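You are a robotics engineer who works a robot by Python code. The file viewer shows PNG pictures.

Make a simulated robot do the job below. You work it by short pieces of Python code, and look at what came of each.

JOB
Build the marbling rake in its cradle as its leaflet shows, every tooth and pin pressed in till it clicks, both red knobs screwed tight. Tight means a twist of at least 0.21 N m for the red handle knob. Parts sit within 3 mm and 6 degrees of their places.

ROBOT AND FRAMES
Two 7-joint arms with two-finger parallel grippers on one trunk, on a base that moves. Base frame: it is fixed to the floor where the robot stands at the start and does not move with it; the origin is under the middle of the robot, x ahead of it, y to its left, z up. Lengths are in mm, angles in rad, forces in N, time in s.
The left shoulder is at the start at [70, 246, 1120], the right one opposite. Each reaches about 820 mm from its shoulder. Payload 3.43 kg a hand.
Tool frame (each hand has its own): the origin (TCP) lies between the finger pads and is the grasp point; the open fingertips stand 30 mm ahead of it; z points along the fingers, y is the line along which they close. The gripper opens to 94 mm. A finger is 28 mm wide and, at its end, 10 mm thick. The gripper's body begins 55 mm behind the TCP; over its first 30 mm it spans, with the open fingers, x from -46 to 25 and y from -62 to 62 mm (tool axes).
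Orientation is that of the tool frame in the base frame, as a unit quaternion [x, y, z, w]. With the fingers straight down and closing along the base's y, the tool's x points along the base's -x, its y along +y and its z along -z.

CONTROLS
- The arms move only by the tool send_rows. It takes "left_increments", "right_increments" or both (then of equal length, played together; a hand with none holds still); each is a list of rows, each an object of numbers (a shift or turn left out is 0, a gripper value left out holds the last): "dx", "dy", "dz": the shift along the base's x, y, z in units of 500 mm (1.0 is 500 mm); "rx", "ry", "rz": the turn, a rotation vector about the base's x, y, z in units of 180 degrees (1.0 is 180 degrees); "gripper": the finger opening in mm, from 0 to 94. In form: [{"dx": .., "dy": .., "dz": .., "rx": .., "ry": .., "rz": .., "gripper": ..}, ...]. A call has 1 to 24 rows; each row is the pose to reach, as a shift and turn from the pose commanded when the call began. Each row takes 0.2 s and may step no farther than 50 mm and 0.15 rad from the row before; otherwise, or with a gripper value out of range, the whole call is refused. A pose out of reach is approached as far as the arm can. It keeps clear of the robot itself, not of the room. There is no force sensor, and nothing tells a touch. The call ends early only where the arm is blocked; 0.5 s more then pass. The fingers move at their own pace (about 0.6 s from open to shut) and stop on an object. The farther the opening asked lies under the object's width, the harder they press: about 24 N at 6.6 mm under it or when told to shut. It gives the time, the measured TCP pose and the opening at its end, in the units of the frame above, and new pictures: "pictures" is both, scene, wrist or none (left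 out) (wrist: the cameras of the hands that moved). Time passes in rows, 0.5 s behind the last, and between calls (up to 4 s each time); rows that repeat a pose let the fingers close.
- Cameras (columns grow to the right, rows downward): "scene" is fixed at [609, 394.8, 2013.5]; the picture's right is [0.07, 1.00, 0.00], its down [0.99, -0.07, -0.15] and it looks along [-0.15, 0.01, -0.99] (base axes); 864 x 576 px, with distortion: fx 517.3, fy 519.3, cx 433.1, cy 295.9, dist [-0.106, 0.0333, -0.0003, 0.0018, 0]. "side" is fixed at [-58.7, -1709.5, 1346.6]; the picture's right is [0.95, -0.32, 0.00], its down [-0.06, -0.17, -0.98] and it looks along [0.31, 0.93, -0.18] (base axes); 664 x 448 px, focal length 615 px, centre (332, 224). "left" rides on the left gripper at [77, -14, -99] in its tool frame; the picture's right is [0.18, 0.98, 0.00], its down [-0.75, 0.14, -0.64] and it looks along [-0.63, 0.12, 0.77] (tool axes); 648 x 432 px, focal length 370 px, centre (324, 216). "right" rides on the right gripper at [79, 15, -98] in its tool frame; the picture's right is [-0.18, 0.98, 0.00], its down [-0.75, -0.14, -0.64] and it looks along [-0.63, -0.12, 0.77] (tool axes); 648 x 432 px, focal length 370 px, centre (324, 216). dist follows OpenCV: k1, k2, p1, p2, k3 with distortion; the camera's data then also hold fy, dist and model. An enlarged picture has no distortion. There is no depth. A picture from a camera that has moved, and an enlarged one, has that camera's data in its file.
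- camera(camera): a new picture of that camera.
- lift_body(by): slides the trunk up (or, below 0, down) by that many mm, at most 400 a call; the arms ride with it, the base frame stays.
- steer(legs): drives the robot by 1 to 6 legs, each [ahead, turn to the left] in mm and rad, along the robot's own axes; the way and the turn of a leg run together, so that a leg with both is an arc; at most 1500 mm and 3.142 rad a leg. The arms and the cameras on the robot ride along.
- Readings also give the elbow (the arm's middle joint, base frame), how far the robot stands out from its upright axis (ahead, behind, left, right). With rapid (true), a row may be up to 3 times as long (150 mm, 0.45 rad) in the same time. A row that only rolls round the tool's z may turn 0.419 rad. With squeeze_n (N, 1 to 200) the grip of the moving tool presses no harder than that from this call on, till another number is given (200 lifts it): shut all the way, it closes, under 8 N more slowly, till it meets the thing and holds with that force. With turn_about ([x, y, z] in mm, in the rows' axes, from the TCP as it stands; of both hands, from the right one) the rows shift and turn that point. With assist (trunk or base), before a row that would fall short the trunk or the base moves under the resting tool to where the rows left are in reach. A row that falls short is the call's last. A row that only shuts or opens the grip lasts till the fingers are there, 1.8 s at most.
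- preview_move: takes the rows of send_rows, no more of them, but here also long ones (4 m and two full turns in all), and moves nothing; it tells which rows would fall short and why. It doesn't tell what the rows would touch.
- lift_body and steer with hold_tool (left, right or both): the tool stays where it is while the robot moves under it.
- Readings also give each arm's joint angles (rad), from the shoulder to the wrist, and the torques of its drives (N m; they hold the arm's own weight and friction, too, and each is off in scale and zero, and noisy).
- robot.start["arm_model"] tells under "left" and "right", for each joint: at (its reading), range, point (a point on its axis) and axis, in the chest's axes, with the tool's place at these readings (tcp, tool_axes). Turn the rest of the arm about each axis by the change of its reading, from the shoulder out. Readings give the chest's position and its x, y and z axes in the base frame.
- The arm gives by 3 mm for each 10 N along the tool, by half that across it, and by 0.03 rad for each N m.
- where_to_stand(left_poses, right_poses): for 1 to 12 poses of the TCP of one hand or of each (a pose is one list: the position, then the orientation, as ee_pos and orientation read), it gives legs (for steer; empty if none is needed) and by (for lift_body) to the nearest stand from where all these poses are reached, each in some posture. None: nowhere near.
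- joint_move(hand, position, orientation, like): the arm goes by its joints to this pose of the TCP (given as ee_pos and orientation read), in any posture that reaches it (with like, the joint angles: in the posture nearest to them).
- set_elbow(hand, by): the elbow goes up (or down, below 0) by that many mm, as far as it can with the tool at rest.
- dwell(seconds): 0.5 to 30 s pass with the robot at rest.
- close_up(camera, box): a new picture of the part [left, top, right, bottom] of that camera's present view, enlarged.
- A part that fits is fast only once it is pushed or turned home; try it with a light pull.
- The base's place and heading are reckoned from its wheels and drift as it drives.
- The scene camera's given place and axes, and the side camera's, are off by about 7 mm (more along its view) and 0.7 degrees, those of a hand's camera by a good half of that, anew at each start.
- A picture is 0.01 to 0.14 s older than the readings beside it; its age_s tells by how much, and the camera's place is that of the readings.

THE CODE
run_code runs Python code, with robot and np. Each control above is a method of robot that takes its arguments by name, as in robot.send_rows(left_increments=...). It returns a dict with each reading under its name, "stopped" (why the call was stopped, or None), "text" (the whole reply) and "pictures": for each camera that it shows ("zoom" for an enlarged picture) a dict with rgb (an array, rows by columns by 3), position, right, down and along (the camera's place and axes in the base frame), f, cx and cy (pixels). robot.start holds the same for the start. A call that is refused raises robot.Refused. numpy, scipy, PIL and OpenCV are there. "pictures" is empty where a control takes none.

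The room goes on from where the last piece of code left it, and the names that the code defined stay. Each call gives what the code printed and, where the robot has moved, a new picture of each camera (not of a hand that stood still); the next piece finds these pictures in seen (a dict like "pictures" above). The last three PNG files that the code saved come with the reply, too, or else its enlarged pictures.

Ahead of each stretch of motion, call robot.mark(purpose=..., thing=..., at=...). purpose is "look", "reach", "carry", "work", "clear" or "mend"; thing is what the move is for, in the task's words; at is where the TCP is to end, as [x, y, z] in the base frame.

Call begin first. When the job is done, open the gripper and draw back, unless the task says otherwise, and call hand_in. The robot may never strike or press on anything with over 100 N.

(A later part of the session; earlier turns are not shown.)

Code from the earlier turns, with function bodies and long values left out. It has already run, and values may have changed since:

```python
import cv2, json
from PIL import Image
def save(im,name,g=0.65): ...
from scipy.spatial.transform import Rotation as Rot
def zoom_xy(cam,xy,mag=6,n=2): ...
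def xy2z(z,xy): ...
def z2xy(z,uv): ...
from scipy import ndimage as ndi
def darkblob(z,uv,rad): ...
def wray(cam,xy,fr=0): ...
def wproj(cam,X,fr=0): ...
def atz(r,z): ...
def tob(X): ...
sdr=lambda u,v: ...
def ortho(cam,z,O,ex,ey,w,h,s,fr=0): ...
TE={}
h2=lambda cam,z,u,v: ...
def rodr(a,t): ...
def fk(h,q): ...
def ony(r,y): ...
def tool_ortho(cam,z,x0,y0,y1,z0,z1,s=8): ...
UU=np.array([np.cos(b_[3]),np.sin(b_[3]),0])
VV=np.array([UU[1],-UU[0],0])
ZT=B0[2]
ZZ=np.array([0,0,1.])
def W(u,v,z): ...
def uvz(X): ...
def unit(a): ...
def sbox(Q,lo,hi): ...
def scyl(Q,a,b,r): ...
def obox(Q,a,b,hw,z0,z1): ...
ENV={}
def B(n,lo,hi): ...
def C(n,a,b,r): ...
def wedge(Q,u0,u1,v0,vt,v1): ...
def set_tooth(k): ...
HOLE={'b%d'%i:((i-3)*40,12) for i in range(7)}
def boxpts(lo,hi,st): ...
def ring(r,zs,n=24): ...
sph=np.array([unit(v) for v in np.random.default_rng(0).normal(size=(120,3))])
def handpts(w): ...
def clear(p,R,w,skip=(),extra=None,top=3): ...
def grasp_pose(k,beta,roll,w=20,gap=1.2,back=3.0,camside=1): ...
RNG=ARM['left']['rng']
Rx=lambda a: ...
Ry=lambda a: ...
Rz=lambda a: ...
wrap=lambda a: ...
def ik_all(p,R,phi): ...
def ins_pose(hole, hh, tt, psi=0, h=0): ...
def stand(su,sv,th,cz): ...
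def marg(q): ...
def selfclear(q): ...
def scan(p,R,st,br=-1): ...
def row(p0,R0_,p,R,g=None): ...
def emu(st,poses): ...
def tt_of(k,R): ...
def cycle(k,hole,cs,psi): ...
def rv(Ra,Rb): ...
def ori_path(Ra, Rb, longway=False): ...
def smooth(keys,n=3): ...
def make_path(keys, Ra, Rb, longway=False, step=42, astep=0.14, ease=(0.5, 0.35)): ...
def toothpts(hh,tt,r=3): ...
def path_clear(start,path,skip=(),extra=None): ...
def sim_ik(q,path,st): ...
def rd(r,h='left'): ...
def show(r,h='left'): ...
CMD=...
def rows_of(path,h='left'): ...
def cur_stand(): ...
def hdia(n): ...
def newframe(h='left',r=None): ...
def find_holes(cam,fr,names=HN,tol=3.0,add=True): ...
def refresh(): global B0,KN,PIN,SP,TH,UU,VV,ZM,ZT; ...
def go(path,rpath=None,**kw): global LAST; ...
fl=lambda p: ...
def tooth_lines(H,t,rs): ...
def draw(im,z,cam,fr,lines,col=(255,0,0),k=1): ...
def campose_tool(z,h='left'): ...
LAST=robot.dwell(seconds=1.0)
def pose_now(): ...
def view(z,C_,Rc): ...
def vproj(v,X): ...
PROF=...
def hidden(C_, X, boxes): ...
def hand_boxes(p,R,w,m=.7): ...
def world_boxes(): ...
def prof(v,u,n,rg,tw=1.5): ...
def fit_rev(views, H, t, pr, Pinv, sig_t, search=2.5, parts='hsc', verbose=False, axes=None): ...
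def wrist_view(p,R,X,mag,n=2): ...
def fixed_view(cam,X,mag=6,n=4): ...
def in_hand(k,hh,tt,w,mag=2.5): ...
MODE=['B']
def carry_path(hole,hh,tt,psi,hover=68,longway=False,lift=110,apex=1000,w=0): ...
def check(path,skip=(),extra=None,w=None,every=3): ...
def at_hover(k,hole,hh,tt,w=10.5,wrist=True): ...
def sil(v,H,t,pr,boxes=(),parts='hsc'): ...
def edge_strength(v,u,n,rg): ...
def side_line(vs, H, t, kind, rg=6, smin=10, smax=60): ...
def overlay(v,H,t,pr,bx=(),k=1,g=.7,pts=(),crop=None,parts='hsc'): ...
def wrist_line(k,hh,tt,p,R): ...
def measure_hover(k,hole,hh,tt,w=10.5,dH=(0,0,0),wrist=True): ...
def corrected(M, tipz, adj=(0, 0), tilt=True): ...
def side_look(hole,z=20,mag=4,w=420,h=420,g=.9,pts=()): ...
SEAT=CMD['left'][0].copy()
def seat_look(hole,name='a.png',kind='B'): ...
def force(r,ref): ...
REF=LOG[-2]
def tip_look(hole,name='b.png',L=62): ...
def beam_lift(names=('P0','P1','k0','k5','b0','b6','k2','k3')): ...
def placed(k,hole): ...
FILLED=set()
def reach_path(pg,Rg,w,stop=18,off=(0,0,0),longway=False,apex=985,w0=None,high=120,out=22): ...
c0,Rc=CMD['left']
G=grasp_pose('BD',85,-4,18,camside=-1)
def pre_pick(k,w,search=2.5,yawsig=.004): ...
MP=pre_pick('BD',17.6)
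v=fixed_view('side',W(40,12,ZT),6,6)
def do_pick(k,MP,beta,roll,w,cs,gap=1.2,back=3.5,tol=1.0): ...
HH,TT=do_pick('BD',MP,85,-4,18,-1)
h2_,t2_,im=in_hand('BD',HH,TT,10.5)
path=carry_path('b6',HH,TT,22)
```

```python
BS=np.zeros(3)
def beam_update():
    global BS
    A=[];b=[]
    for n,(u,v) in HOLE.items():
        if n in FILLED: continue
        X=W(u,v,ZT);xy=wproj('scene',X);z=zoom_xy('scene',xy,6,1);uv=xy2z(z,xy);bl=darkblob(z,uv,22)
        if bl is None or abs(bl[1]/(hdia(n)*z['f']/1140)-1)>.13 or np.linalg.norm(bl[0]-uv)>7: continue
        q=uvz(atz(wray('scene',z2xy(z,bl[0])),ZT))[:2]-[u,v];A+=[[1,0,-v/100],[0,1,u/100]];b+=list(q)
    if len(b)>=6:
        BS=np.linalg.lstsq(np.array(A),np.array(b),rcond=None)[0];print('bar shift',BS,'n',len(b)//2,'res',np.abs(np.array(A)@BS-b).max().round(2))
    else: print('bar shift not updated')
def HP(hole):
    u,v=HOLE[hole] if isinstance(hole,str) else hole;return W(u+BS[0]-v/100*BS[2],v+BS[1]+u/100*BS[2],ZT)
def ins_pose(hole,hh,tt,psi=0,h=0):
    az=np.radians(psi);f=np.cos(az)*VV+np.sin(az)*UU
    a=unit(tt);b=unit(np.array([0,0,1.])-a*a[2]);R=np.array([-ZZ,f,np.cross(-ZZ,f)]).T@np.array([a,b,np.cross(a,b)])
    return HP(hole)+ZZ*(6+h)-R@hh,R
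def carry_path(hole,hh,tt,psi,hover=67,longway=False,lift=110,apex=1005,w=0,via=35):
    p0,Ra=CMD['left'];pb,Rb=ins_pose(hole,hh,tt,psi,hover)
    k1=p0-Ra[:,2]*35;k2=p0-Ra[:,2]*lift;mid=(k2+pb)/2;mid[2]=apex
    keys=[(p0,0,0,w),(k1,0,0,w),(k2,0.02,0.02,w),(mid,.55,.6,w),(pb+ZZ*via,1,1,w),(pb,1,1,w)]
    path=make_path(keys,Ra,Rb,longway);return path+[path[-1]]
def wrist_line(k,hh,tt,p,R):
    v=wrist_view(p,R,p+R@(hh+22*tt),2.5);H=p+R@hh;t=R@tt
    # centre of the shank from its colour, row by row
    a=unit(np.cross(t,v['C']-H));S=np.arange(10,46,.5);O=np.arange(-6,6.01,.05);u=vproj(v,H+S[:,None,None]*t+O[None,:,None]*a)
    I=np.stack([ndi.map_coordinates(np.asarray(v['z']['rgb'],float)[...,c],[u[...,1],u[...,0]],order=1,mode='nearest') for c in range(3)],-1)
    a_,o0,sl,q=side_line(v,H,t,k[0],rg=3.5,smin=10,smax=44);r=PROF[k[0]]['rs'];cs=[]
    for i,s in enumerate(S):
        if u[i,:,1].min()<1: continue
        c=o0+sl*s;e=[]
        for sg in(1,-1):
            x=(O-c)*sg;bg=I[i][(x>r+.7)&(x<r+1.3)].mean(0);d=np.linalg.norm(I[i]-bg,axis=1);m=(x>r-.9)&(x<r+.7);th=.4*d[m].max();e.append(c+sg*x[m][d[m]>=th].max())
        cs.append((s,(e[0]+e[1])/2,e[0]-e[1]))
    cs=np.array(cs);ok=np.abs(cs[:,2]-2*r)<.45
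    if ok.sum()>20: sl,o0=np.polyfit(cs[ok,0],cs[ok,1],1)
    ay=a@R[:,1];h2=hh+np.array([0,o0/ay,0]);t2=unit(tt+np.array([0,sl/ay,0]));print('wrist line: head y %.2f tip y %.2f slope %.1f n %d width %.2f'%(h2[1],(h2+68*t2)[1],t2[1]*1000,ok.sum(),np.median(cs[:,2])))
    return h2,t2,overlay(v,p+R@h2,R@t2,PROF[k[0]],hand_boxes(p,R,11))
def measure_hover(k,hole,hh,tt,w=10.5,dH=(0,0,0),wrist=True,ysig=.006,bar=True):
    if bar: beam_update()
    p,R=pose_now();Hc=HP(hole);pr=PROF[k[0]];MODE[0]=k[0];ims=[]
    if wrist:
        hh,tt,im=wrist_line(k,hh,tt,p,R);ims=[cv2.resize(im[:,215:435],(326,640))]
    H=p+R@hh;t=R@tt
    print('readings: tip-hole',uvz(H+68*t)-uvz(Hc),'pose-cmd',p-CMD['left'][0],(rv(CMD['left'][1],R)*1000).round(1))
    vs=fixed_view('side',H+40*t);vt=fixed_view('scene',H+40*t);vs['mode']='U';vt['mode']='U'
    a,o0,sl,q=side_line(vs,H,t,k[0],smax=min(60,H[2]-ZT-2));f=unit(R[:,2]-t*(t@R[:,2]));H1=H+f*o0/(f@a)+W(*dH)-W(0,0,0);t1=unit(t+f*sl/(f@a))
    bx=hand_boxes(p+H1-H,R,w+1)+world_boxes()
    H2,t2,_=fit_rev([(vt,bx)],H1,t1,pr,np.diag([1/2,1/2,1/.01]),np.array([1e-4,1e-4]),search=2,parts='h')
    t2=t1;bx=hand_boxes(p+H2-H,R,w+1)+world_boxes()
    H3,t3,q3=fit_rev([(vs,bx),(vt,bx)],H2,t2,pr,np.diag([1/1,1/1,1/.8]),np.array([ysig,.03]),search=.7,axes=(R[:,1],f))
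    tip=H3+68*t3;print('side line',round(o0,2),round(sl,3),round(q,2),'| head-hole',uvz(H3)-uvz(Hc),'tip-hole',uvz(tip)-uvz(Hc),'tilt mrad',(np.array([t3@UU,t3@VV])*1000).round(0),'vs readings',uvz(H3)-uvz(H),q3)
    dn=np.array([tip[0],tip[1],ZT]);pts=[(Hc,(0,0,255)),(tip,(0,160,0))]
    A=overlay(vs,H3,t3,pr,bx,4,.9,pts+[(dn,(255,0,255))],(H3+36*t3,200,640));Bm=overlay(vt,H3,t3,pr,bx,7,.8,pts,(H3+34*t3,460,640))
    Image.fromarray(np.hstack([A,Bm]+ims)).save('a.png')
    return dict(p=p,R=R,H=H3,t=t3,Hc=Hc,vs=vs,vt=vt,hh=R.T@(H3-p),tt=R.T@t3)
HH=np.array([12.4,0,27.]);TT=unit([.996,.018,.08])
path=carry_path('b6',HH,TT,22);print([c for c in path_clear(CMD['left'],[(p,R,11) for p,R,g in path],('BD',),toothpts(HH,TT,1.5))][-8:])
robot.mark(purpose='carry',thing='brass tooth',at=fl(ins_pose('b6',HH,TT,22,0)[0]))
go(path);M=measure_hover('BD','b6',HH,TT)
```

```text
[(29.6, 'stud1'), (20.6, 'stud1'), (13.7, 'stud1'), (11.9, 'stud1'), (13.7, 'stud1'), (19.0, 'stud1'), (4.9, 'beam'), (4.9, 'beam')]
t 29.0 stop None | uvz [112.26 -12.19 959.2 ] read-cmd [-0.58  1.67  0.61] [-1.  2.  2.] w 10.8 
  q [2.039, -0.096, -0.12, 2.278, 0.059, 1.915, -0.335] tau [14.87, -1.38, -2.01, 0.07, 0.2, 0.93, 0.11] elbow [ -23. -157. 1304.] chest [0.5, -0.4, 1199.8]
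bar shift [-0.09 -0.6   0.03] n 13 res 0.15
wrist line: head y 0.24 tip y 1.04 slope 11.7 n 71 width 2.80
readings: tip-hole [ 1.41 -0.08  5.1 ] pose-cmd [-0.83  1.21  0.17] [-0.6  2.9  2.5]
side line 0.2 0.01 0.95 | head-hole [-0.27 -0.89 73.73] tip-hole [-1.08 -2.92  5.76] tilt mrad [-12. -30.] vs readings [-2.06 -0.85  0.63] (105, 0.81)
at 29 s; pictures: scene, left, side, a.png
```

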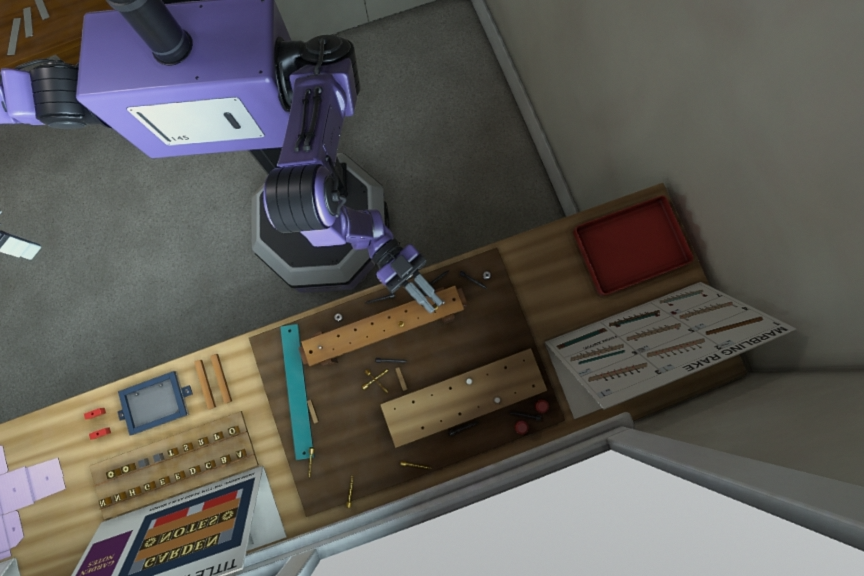

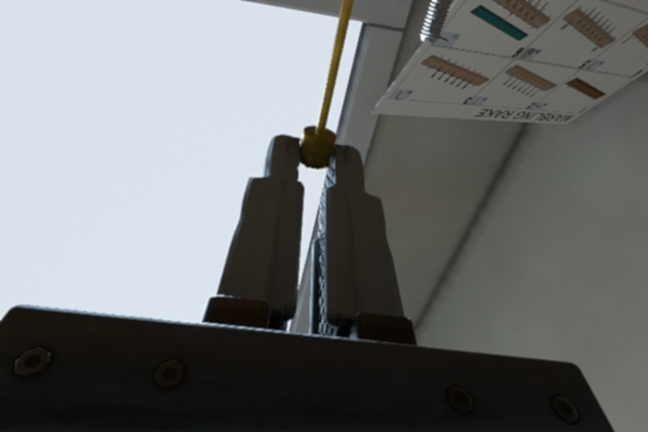

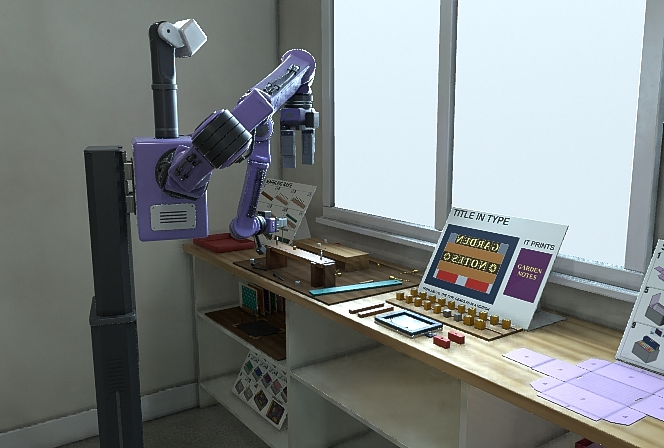

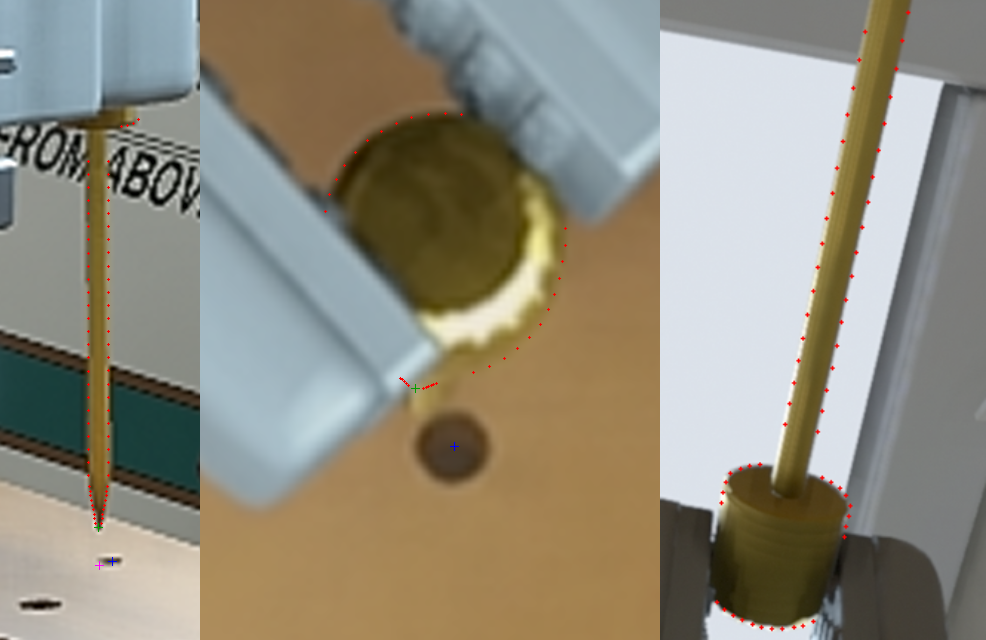

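```python
_ov=overlay
def overlay(v,H,t,pr,bx=(),k=1,g=.7,pts=(),crop=None,parts='hsc'):
    if H is not None and abs(unit(H-v['C'])@t)>.9:
        a=unit(np.cross(t,[1,0,0]));b=np.cross(t,a);o=unit((H+61*t-v['C'])/np.linalg.norm(H+61*t-v['C'])-unit(H-v['C']))
        ring_=[H+(pr['L']-pr['cone'])*t+pr['rs']*(np.cos(x)*a+np.sin(x)*b) for x in np.arange(16)*np.pi/8 if (np.cos(x)*a+np.sin(x)*b)@o>-.3]
        im=_ov(v,H,t,pr,bx,k,g,pts,None,'h')
        for q in (vproj(v,np.array(ring_))+.5)*k-.5: cv2.circle(im,tuple(int(round(c)) for c in q),1,(255,0,0),-1)
        if crop is not None:
            c=(vproj(v,crop[0])+.5)*k;w,h=crop[1:];im=cv2.getRectSubPix(im,(w,h),(float(round(c[0]))+.5*(1-w%2),float(round(c[1]))+.5*(1-h%2)))
        return im
    return _ov(v,H,t,pr,bx,k,g,pts,crop,parts)
def align(M,tipz=2.5,adj=(0,0)):
    M['t']=unit(M['t']+(adj[0]*UU+adj[1]*VV)/68);pc,Rc=corrected(M,tipz);c0,R0_=CMD['left'];print('shift',uvz(pc)-uvz(c0))
    go([(pc+ZZ*(c0[2]-pc[2])*.5,Rc,0),(pc,Rc,0),(pc,Rc,0),(pc,Rc,0)])
    return M['hh'],M['R'].T@M['t']
HH,TT=align(M,2.5,(0.05,0.3));M=measure_hover('BD','b6',HH,TT,wrist=False,bar=False,ysig=.004)
```

```text
shift [ 0.12  0.54 -3.9 ]
t 29.8 stop None | uvz [111.25 -12.29 954.3 ] read-cmd [-0.87  0.4  -0.38] [ 4. -3.  0.] w 10.8 
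  q [1.995, -0.115, -0.129, 2.248, 0.063, 1.957, -0.333] tau [14.85, -1.27, -2.05, 0.07, 0.34, 0.94, 0.06] elbow [ -29. -155. 1290.] chest [0.5, -0.6, 1199.8]
readings: tip-hole [-0.57 -0.19  2.4 ] pose-cmd [-1.23  0.39 -0.07] [ 2.5 -1.5  1. ]
side line 0.66 -0.006 1.01 | head-hole [ 0.12 -0.16 69.46] tip-hole [0.46 0.28 1.46] tilt mrad [5. 6.] vs readings [ 0.81  0.37 -0.94] (126, 0.81)
at 30 s; pictures: scene, left, side, a.png
```

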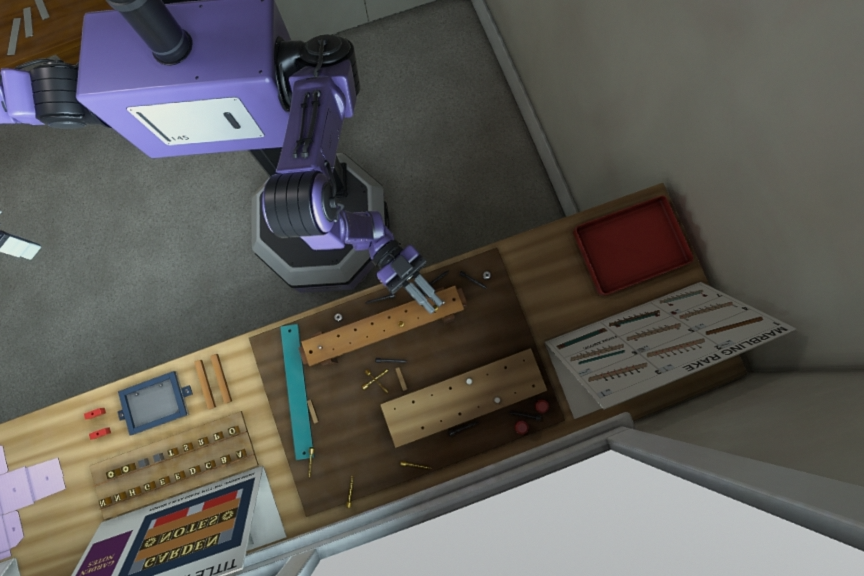

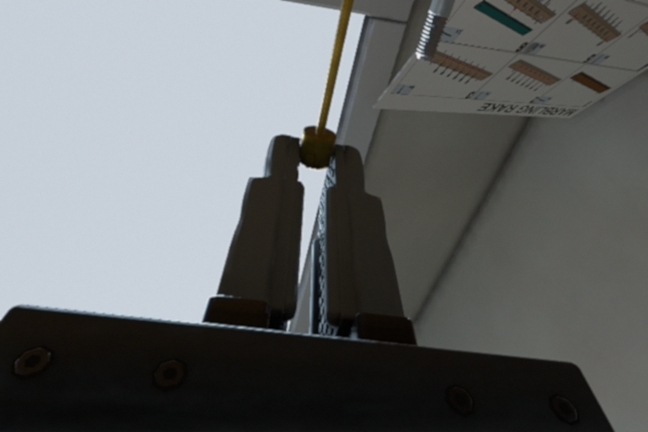

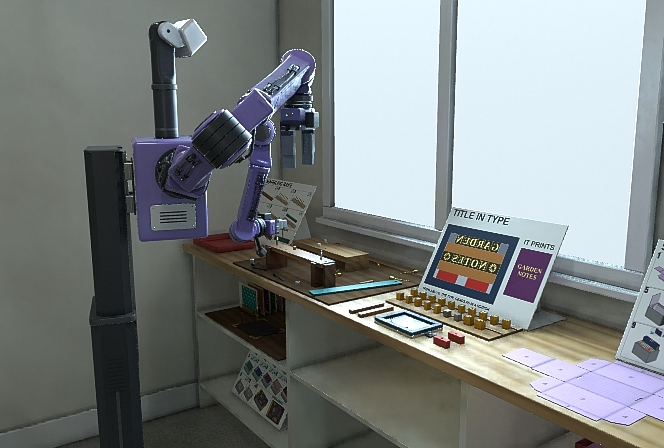

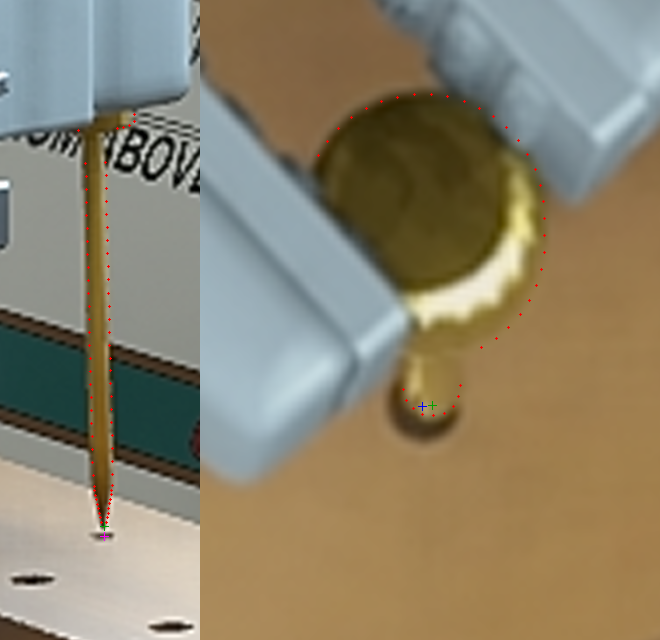

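```python
def tip_depth(hole,kind='B',L=62):
    Hc=HP(hole);X=Hc-ZZ*L;vs=fixed_view('side',X+ZZ*30,6,6);a=unit(np.cross(ZZ,vs['C']-Hc))
    pts=[(X+a*s+ZZ*z,(255,0,0) if z==0 else (0,0,255)) for s in(-5,5) for z in(-2,0,2)]+[(Hc+a*s+ZZ*z,(255,0,0)) for s in(-7.5,7.5) for z in(0,12)]
    return overlay(vs,None,None,None,(),4,.8,pts,(X+ZZ*38,230,620)),vs
def push_in(M,hole,over=7,thing='brass tooth',d=None):
    global REF,SEAT
    REF=LAST;c0,Rc=CMD['left'];h=M['H'][2]-6-ZT;tip=M['H']+68*M['t']
    dt=M['Hc']-tip;dt[2]=0;dh=M['Hc']-M['H'];dh[2]=0;dt*=.6
    if d is not None: dt=d[0]*UU+d[1]*VV
    SEAT=c0+dh-ZZ*h;robot.mark(purpose='work',thing=thing,at=fl(SEAT))
    go([(c0+dt-ZZ*1,Rc,0),(c0+dt-ZZ*4,Rc,0),(c0+dt-ZZ*10,Rc,0),(c0+(dt+dh)/2-ZZ*22,Rc,0),(c0+dh-ZZ*38,Rc,0),(c0+dh-ZZ*(h-10),Rc,0),(SEAT,Rc,0),(SEAT-ZZ*over*.6,Rc,0),(SEAT-ZZ*over,Rc,0),(SEAT-ZZ*over,Rc,0)])
    p,R=pose_now();print('F',force(LAST,REF),'head underside by readings',uvz(p+R@M['hh'])-uvz(M['Hc'])-[0,0,6])
    return tip_depth(hole)
def holes_up(v0,v1):
    # how far the bar's holes rose in the side picture between two views
    out={}
    for n in HOLE:
        if n in FILLED: continue
        X=HP(n);uv=vproj(v0,X);hh_,ww=v0['L'].shape[:2]
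        if not(14<uv[0]<ww-14 and 14<uv[1]<hh_-14): continue
        a=darkblob(v0['z'],uv,12);b=darkblob(v1['z'],uv,12)
        if a and b and np.linalg.norm(a[0]-uv)<4: out[n]=round(float(a[0][1]-b[0][1])*np.linalg.norm(X-v0['C'])/v0['z']['f'],2)
    return out
def pull(hole,A,v0,up=4.0):
    Rc=CMD['left'][1];go([(SEAT-ZZ*1,Rc,0),(SEAT+ZZ*up,Rc,0),(SEAT+ZZ*up,Rc,0)])
    Bm,v1=tip_depth(hole);print('F',force(LAST,REF),'bar rose',holes_up(v0,v1));Image.fromarray(np.hstack([A,Bm])).save('a.png')
HH=M['hh'];A,v0=push_in(M,'b6');Image.fromarray(A).save('a.png');save(v0['z']['rgb'],'b.png',.7)
```

```text
t 32.1 stop None | uvz [111.27 -12.7  889.1 ] read-cmd [-1.46  0.37  4.88] [ 13. -16.   5.] w 10.9 
  q [1.738, -0.122, -0.141, 2.037, 0.087, 2.016, -0.333] tau [9.01, -1.09, 0.75, 1.59, -0.64, -1.53, 0.07] elbow [ -36. -141. 1218.] chest [-1.8, -0.8, 1199.9]
F [ 0.   0.6 14.1] head underside by readings [-0.07  0.11 -1.82]
at 32 s; pictures: scene, left, side, a.png, b.png
```

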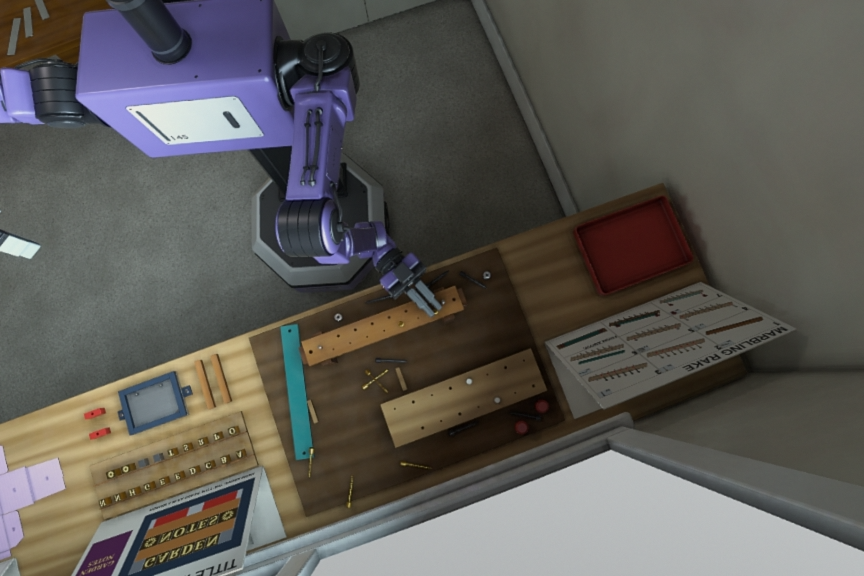

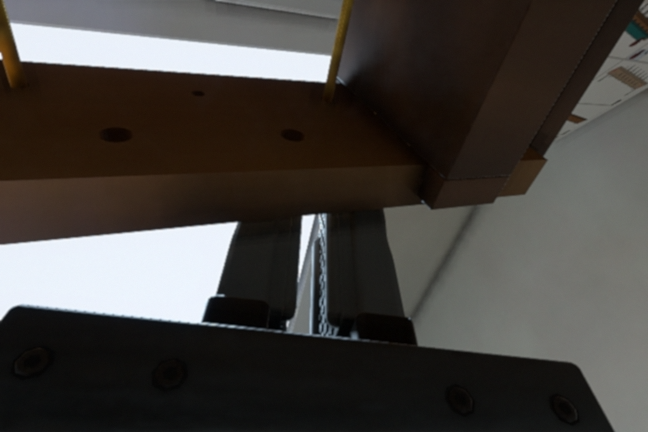

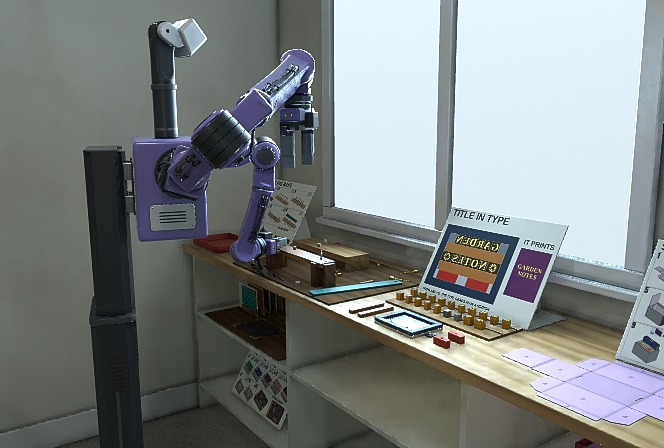

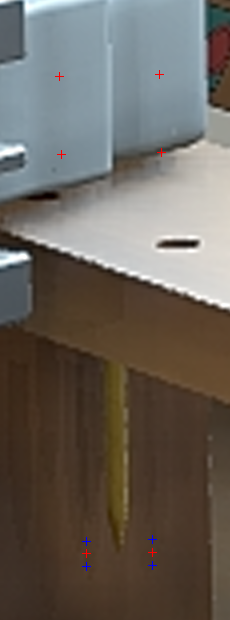

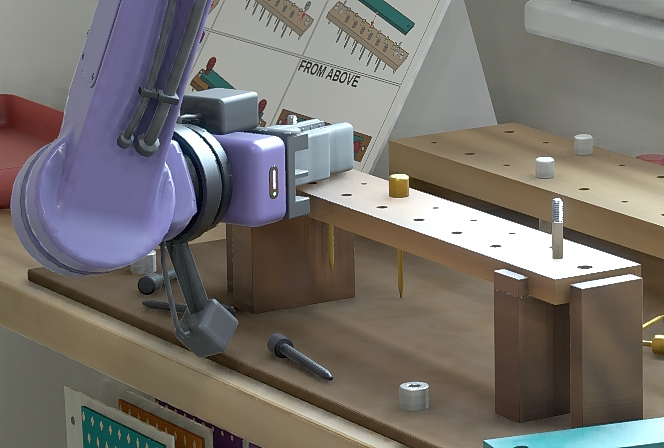

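```python
print(clear(*pose_now(),11,skip=('BD',),top=4))
pull('b6',A,v0,4.0)
```

```text
[(0.9, 'mat'), (2.5, 'beam'), (3.4, 'table'), (5.7, 'leg1')]
t 33.1 stop None | uvz [110.61 -11.54 895.8 ] read-cmd [-0.16  0.07  0.58] [4. 1. 2.] w 10.8 
  q [1.775, -0.119, -0.136, 2.072, 0.08, 1.997, -0.332] tau [17.31, -1.42, -2.06, 0.59, 0.31, 1.23, 0.14] elbow [ -35. -145. 1228.] chest [0.1, 0.0, 1199.6]
F [ 1.4  1.4 -2.7] bar rose {'b1': np.float64(1.4), 'b2': np.float64(2.2), 'b3': np.float64(2.92), 'b5': np.float64(4.3), 'k0': np.float64(0.93), 'k1': np.float64(1.74), 'k2': np.float64(2.46), 'k3': np.float64(2.94), 'k4': np.float64(3.77), 'P0': np.float64(-0.17)}
at 33 s; pictures: scene, left, side, a.png
```

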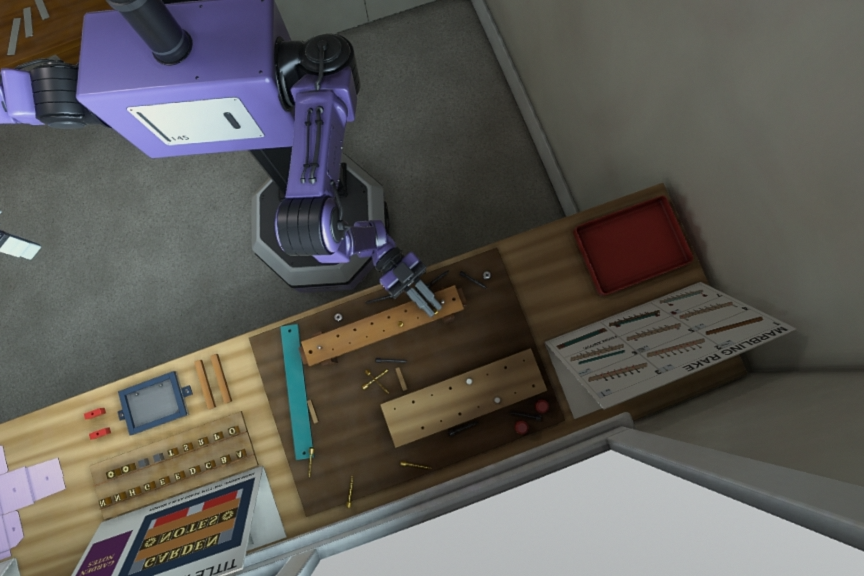

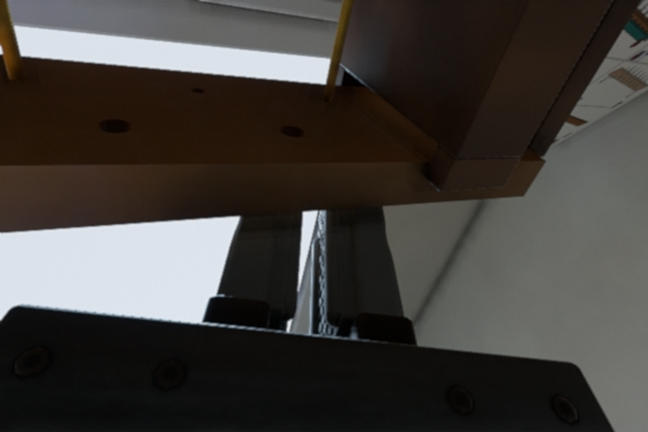

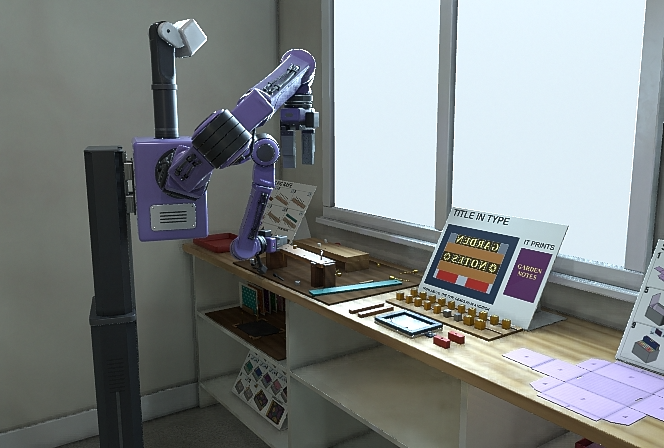

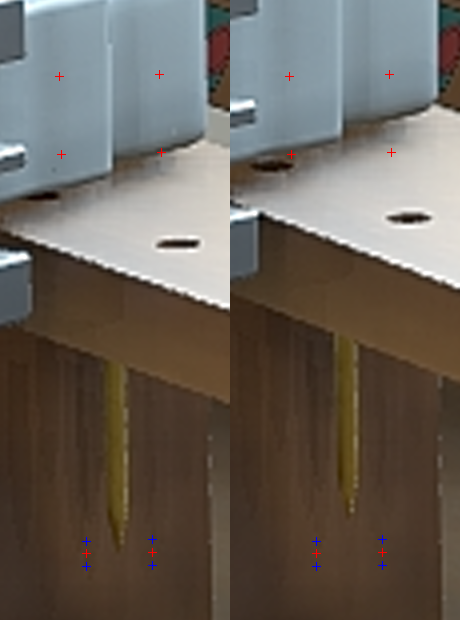

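```python
def release(k,hole,w=17,thing='brass tooth'):
    Rc=CMD['left'][1];go([(SEAT-ZZ*1,Rc,0),(SEAT-ZZ*2.5,Rc,0)]);robot.mark(purpose='clear',thing=thing,at=fl(SEAT+ZZ*25));go([(SEAT-ZZ*1.5,Rc,w)]);placed(k,hole)
def release(k,hole,w=17,thing='brass tooth'):
    Rc=CMD['left'][1];robot.mark(purpose='clear',thing=thing,at=fl(SEAT+ZZ*25));go([(SEAT-ZZ*.5,Rc,0),(SEAT-ZZ*2,Rc,0),(SEAT-ZZ*2,Rc,0),(SEAT-ZZ*2,Rc,w)]);placed(k,hole)
release('BD','b6')
BODY=np.vstack([boxpts([-25,-46,-100],[25,46,-55],5),boxpts([-46,-16,-112],[-25,16,-78],5),np.array([84,-15,-109])+22*sph,np.array([55,-8,-115])+13*sph,ring(36,[-105,-120,-135]),np.array([0,0,-185])+58*sph])
for be in(87,90,92):
    for ro in(0,2,4):
        p,R,hh=grasp_pose('BA',be,ro,18,back=3.5,camside=1);print(be,ro,hh,clear(p,R,18,skip=('BA','mat','table'),top=3))
G=grasp_pose('BA',90,2,18,back=3.5,camside=1)
for lw in(False,True):
    path=reach_path(G[0],G[1],18,longway=lw,w0=17);check(path,skip=('BA',))
```

```text
t 34.3 stop None | uvz [110.38 -11.82 889.1 ] read-cmd [-0.36 -0.23 -0.12] [ 1. -1.  2.] w 16.6 
  q [1.756, -0.117, -0.134, 2.053, 0.082, 1.998, -0.332] tau [15.85, -0.29, -1.96, 0.64, 0.37, 0.84, 0.05] elbow [ -32. -140. 1224.] chest [0.2, 0.0, 1199.7]
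87 0 [-11.62  -0.    27.62] [(-0.5, 'stud-1'), (0.6, 'beam'), (9.2, 'KD')]
87 2 [-11.59   0.    28.23] [(-1.5, 'stud-1'), (2.3, 'beam'), (9.2, 'KD')]
87 4 [-11.56  -0.    28.84] [(1.6, 'stud-1'), (4.1, 'beam'), (9.2, 'KD')]
90 0 [-11.5   -0.    26.29] [(1.5, 'beam'), (3.0, 'stud-1'), (9.2, 'KD')]
90 2 [-11.5  -0.   26.9] [(2.9, 'stud-1'), (3.5, 'beam'), (9.2, 'KD')]
90 4 [-11.5  -0.   27.5] [(0.0, 'stud-1'), (5.6, 'beam'), (9.1, 'KD')]
92 0 [-11.34  -0.    25.4 ] [(2.0, 'beam'), (5.7, 'stud-1'), (9.2, 'KD')]
92 2 [-11.36  -0.    26.01] [(3.7, 'stud-1'), (4.2, 'beam'), (9.2, 'KD')]
92 4 [-11.38  -0.    26.61] [(1.4, 'stud-1'), (6.5, 'beam'), (9.2, 'KD')]
16 rows; clear: BD:2 stud1:9 stud1:29 stud1:46 BC:55 BC:58 BC:60 BC:62 BC:68 beam:66 beam:55 beam:30 beam:19 beam:18 KD:15 KD:15
  sim err 0.0 min margin [0.48 0.3  1.97 0.19 1.01 0.86 0.9 ] end [ 1.81  0.39  0.59  1.31  1.82  1.   -2.06] [  90.52 -121.98 1240.61]
   every row is in reach
51 rows; clear: BD:2 stud1:6 stud1:16 stud1:22 stud1:28 stud1:34 BD:38 stud1:42 stud1:44 stud1:47 BC:51 BC:50 BC:51 BC:53 BC:53 BC:51 BC:50 BC:50 BC:51 BC:53 BC:55 BC:59 BC:62 BC:61 BC:60 BC:60 BC:60 BC:61 BC:64 BC:67 beam:67 beam:67 beam:67 beam:67 beam:67 beam:66 beam:65 beam:63 beam:62 beam:60 beam:59 beam:57 beam:55 beam:54 beam:50 beam:43 beam:29 beam:19 beam:18 KD:15 KD:15
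  sim err 162.7 min margin [0.71 0.3  0.   0.19 2.25 0.22 0.  ] end [ 0.57  0.23  2.57  1.32 -0.52  2.3   3.  ] [  75.31 -228.83  971.92]
   left hand would fall short: row 14, 15, 16, 17, 18, 19, 20, 21, 22, 23, 24 (row 14: the arm would meet the robot's body; short by 0.0 mm and 0.192 rad; another posture of the arm reaches the last pose; with assist the robot looks for a place from which the rows are in reach)
at 34 s; pictures: scene, left, side
```

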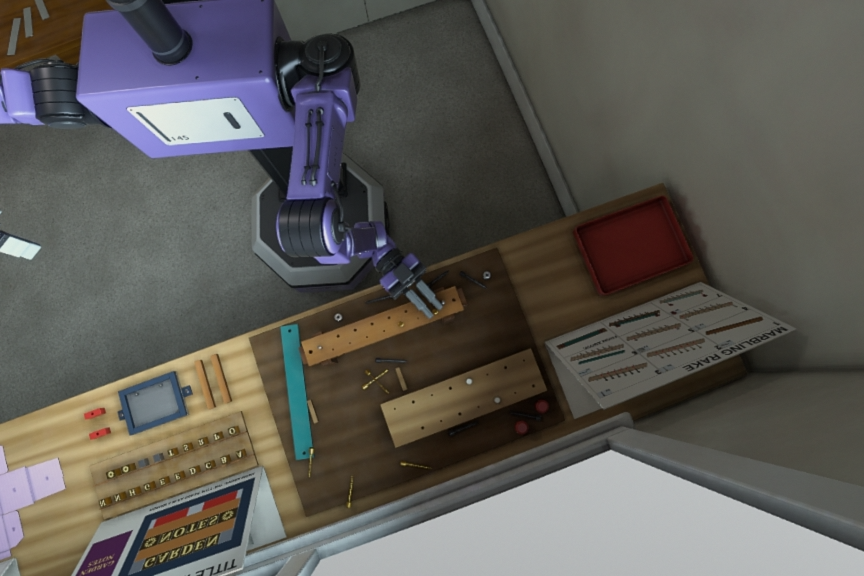

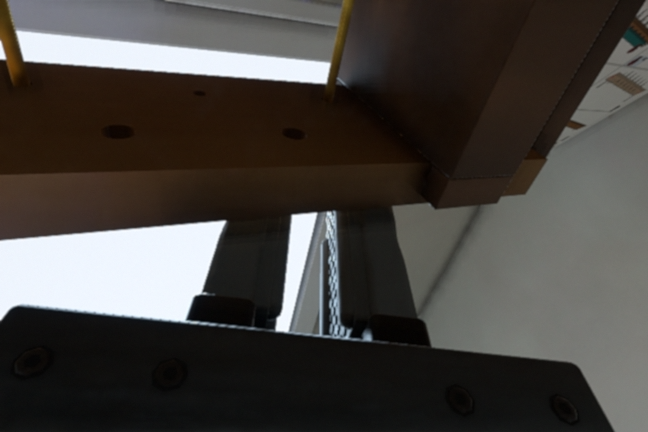

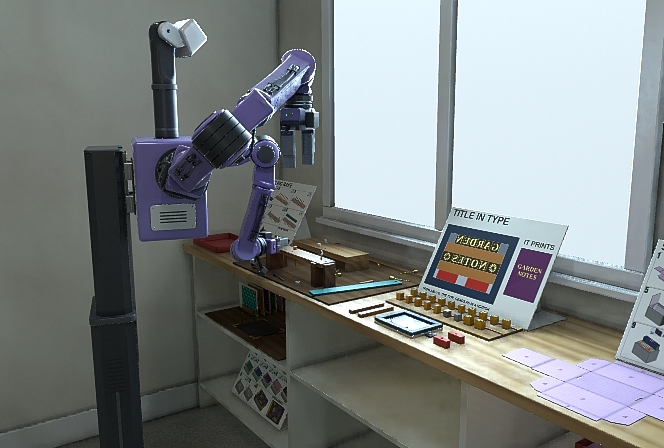

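```python
def chain(steps):
    # steps: functions that build a path from CMD; simulate them one after the other
    keep=[CMD['left'][0].copy(),CMD['left'][1].copy()];q=LAST['left_joint angles'];allp=[];per=24//len(steps)
    for f in steps:
        pa=f();Q=sim_ik(q,pa,cur_stand());q=Q[-1][0]
        print(len(pa),'err',round(max(x[1] for x in Q),1),'margin',np.min([np.minimum(x[0]-RNG[:,0],RNG[:,1]-x[0]) for x in Q],0),'end',q,Q[-1][2].round(0))
        CMD['left']=[pa[-1][0],pa[-1][1]];allp+=[pa[int(round(i))] for i in np.linspace(0,len(pa)-1,min(per,len(pa))+1)[1:]]
    CMD['left']=keep
    try: print(robot.preview_move(left_increments=rows_of(allp))['text'][:400])
    except robot.Refused as e: print('refused',e)
def down_to(P,w=0): return lambda:[(CMD['left'][0]*.5+P[0]*.5,P[1],w),(P[0],P[1],w)]
G=grasp_pose('BA',90.5,2,18,back=4.5,camside=1);tA=tt_of('BA',G[1]);G2=grasp_pose('BB',83.5,0,18,back=3.5,camside=-1);tB=tt_of('BB',G2[1])
for hole,lw in[('b5',False),('b5',True)]:
    print(hole,lw)
    chain([lambda:reach_path(G[0],G[1],18,stop=0),lambda:carry_path(hole,G[2],tA,0,hover=0,via=100,longway=lw),lambda:reach_path(G2[0],G2[1],18,stop=0),lambda:carry_path('b3',G2[2],tB,0,hover=0,via=100)])
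```

```text
b5 False
16 err 0.0 margin [0.48 0.3  1.96 0.19 1.01 0.86 0.9 ] end [ 1.76  0.38  0.6   1.27  1.82  0.98 -2.07] [  87. -120. 1227.]
29 err 0.0 margin [0.5  0.8  1.96 0.09 1.05 0.75 0.93] end [ 1.55  1.02  0.43  2.06 -1.4   2.1   1.79] [ 262. -187. 1169.]
23 err 0.0 margin [0.91 0.81 1.35 0.14 1.47 0.81 0.74] end [1.4  0.41 1.22 0.9  1.3  1.39 2.24] [  85. -125. 1143.]
20 err 363.6 margin [0.37 0.07 0.   0.   1.57 0.94 0.  ] end [-0.78 -0.33  2.57  2.46  0.13  0.21  2.78] [  21. -605.  992.]
left hand would fall short: row 16, 24 (row 16: the arm would meet the robot's body; short by 45.0 mm and 0.471 rad; another posture of the arm reaches the last pose; with assist the robot looks for a place from which the rows are in reach)
b5 True
16 err 0.0 margin [0.48 0.3  1.96 0.19 1.01 0.86 0.9 ] end [ 1.76  0.38  0.6   1.27  1.82  0.98 -2.07] [  87. -120. 1227.]
33 err 74.7 margin [0.39 0.   1.96 0.08 1.05 0.81 0.  ] end [ 1.49 -0.4  -0.5   2.07  0.08  2.04 -3.  ] [ -95. -181. 1152.]
23 err 74.7 margin [0.44 0.   2.1  0.14 2.21 0.81 0.  ] end [ 1.72 -0.14 -0.16  0.9   0.47 -0.99 -0.77] [ -39. -143. 1212.]
20 err 0.0 margin [0.41 0.07 2.43 0.14 2.41 0.75 2.24] end [ 1.82 -0.11 -0.    2.11 -0.33  2.11 -0.59] [ -35. -145. 1243.]
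left hand would fall short: row 16, 24 (row 16: the arm would meet the robot's body; short by 43.0 mm and 0.454 rad; another posture of the arm reaches the last pose; with assist the robot looks for a place from which the rows are in reach)
at 34 s; pictures: scene, side
```

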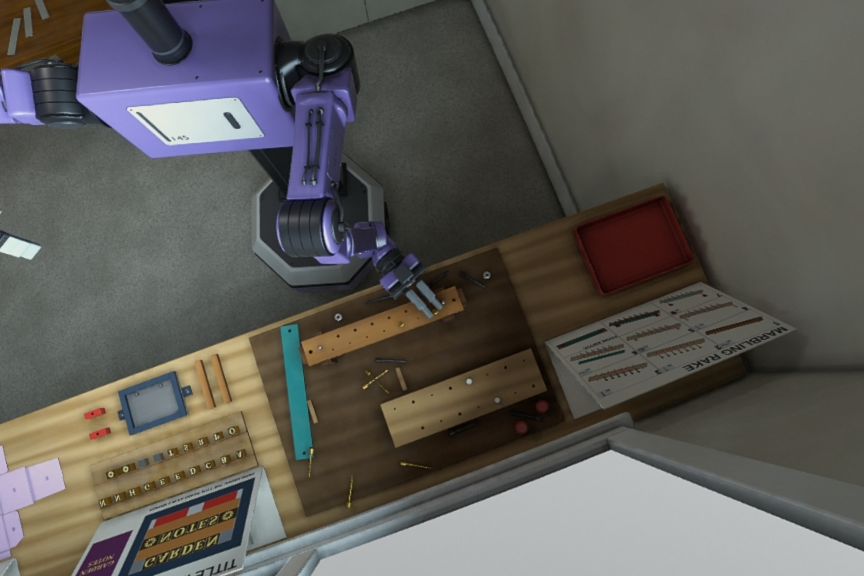

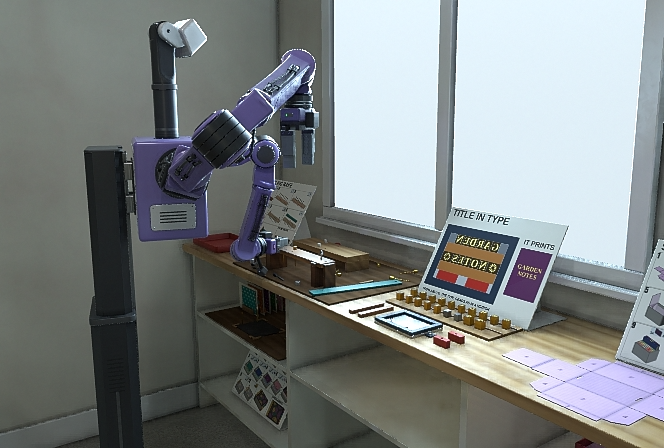

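```python
G2=grasp_pose('BB',83.5,0,18,back=3.5,camside=1);tB=tt_of('BB',G2[1]);print(clear(G2[0],G2[1],18,skip=('BB','BA','mat','table')))
for hA,hB in[('b5','b3'),('b3','b5')]:
    chain([lambda:reach_path(G[0],G[1],18,stop=0),lambda:carry_path(hA,G[2],tA,0,hover=0,via=100),lambda:reach_path(G2[0],G2[1],18,stop=0),lambda:carry_path(hB,G2[2],tB,0,hover=0,via=100)])
path=reach_path(G[0],G[1],18,w0=17)
robot.mark(purpose='reach',thing='brass tooth',at=fl(G[0]))
go(path);MP=pre_pick('BA',17.6)
```

```text
[(32.8, 'rack'), (33.4, 'rackleg0'), (34.2, 'beam')]
16 err 0.0 margin [0.48 0.3  1.96 0.19 1.01 0.86 0.9 ] end [ 1.76  0.38  0.6   1.27  1.82  0.98 -2.07] [  87. -120. 1227.]
29 err 0.0 margin [0.5  0.8  1.96 0.09 1.05 0.75 0.93] end [ 1.55  1.02  0.43  2.06 -1.4   2.1   1.79] [ 262. -187. 1169.]
20 err 0.0 margin [0.7  0.72 1.73 0.14 1.14 0.81 1.24] end [ 1.56  0.32  0.84  0.9   1.72  1.21 -0.89] [  64. -120. 1176.]
20 err 0.0 margin [0.67 0.74 1.73 0.14 1.15 0.63 1.11] end [ 1.71  0.55  0.33  2.11 -0.95  2.23  1.89] [ 143. -126. 1208.]
every row is in reach
16 err 0.0 margin [0.48 0.3  1.96 0.19 1.01 0.86 0.9 ] end [ 1.76  0.38  0.6   1.27  1.82  0.98 -2.07] [  87. -120. 1227.]
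29 err 0.0 margin [0.55 0.8  1.96 0.14 1.05 0.4  0.93] end [ 1.61  0.54  0.35  2.03 -1.18  2.45  1.73] [ 139. -126. 1183.]
20 err 0.0 margin [0.77 0.72 1.72 0.19 1.15 0.42 1.31] end [ 1.55  0.32  0.85  0.9   1.71  1.22 -0.89] [  65. -120. 1175.]
20 err 0.0 margin [0.6  0.75 1.72 0.09 1.16 0.95 1.14] end [ 1.67  1.07  0.37  2.14 -1.21  1.91  1.86] [ 274. -195. 1187.]
every row is in reach
t 38.0 stop None | uvz [-78.21  66.51 837.3 ] read-cmd [-2.67  1.69 -0.02] [ 4. -2.  1.] w 17.6 
  q [1.82, 0.37, 0.557, 1.311, 1.869, 0.974, -2.075] tau [22.35, -0.44, 3.7, -2.29, -0.08, -0.1, 0.08] elbow [  85. -121. 1246.] chest [0.6, 0.2, 1202.2]
pose-cmd [-1.68  1.31  0.15] [3.6 0.4 0.2] tooth shift [2.45 0.55 0.  ] yaw mrad -0.8 (27, 0.68)
at 38 s; pictures: scene, left, side, a.png
```

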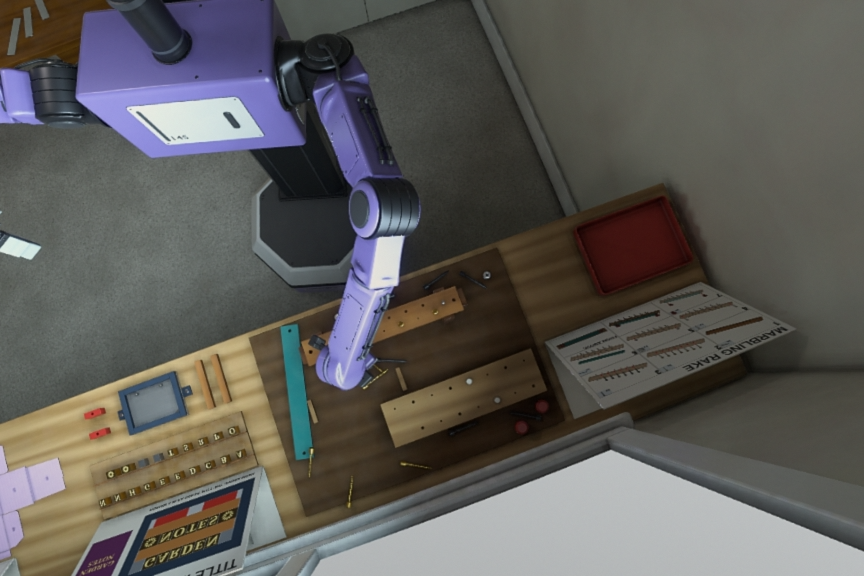

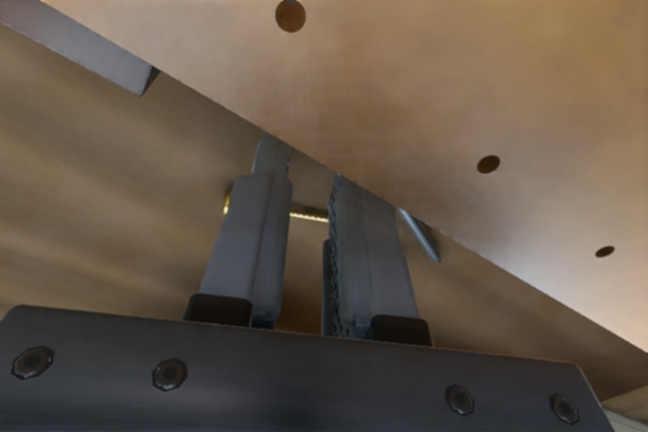

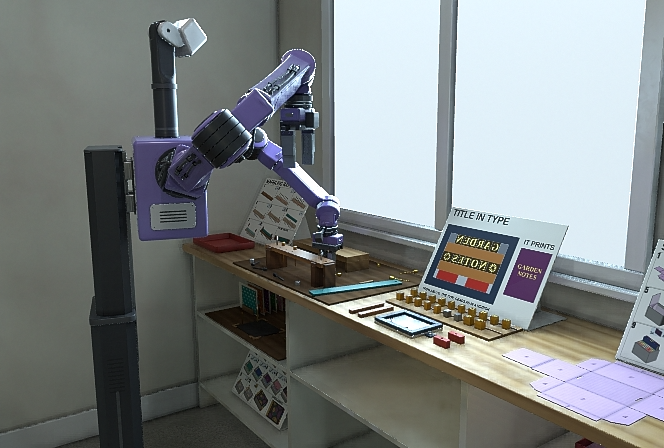

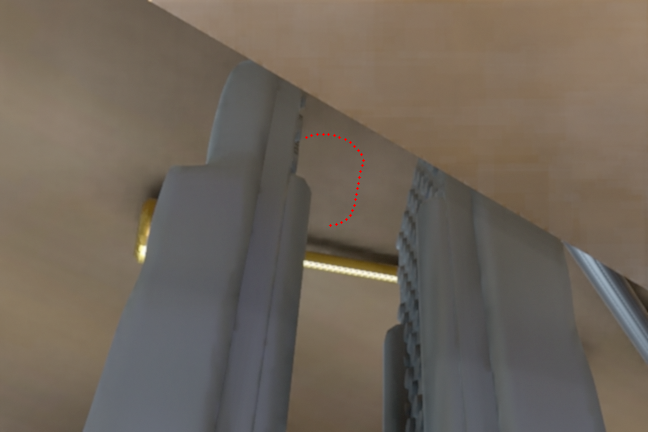

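```python
vt=fixed_view('scene',TE['BA'][0]+20*unit(TE['BA'][1]-TE['BA'][0]));vs=fixed_view('side',TE['BA'][0]+ZZ*40)
a=overlay(vt,TE['BA'][0],unit(TE['BA'][1]-TE['BA'][0]),PROF['B'],(),1,.7);b=overlay(vs,TE['BA'][0],unit(TE['BA'][1]-TE['BA'][0]),PROF['B'],(),2,.7)
Image.fromarray(a).save('a.png');Image.fromarray(b).save('b.png')
p,R=pose_now();print(uvz(p),R.T@(TE['BA'][0]-p),R.T@(TE['BB'][0]-p),R.T@(TE['BB'][1]-p))
```

```text
[-78.86  67.35 837.46] [-12.76  -2.23  44.82] [-31.25 -30.13  44.06] [-41.46  36.39  52.55]
at 38 s; pictures: a.png, b.png
```

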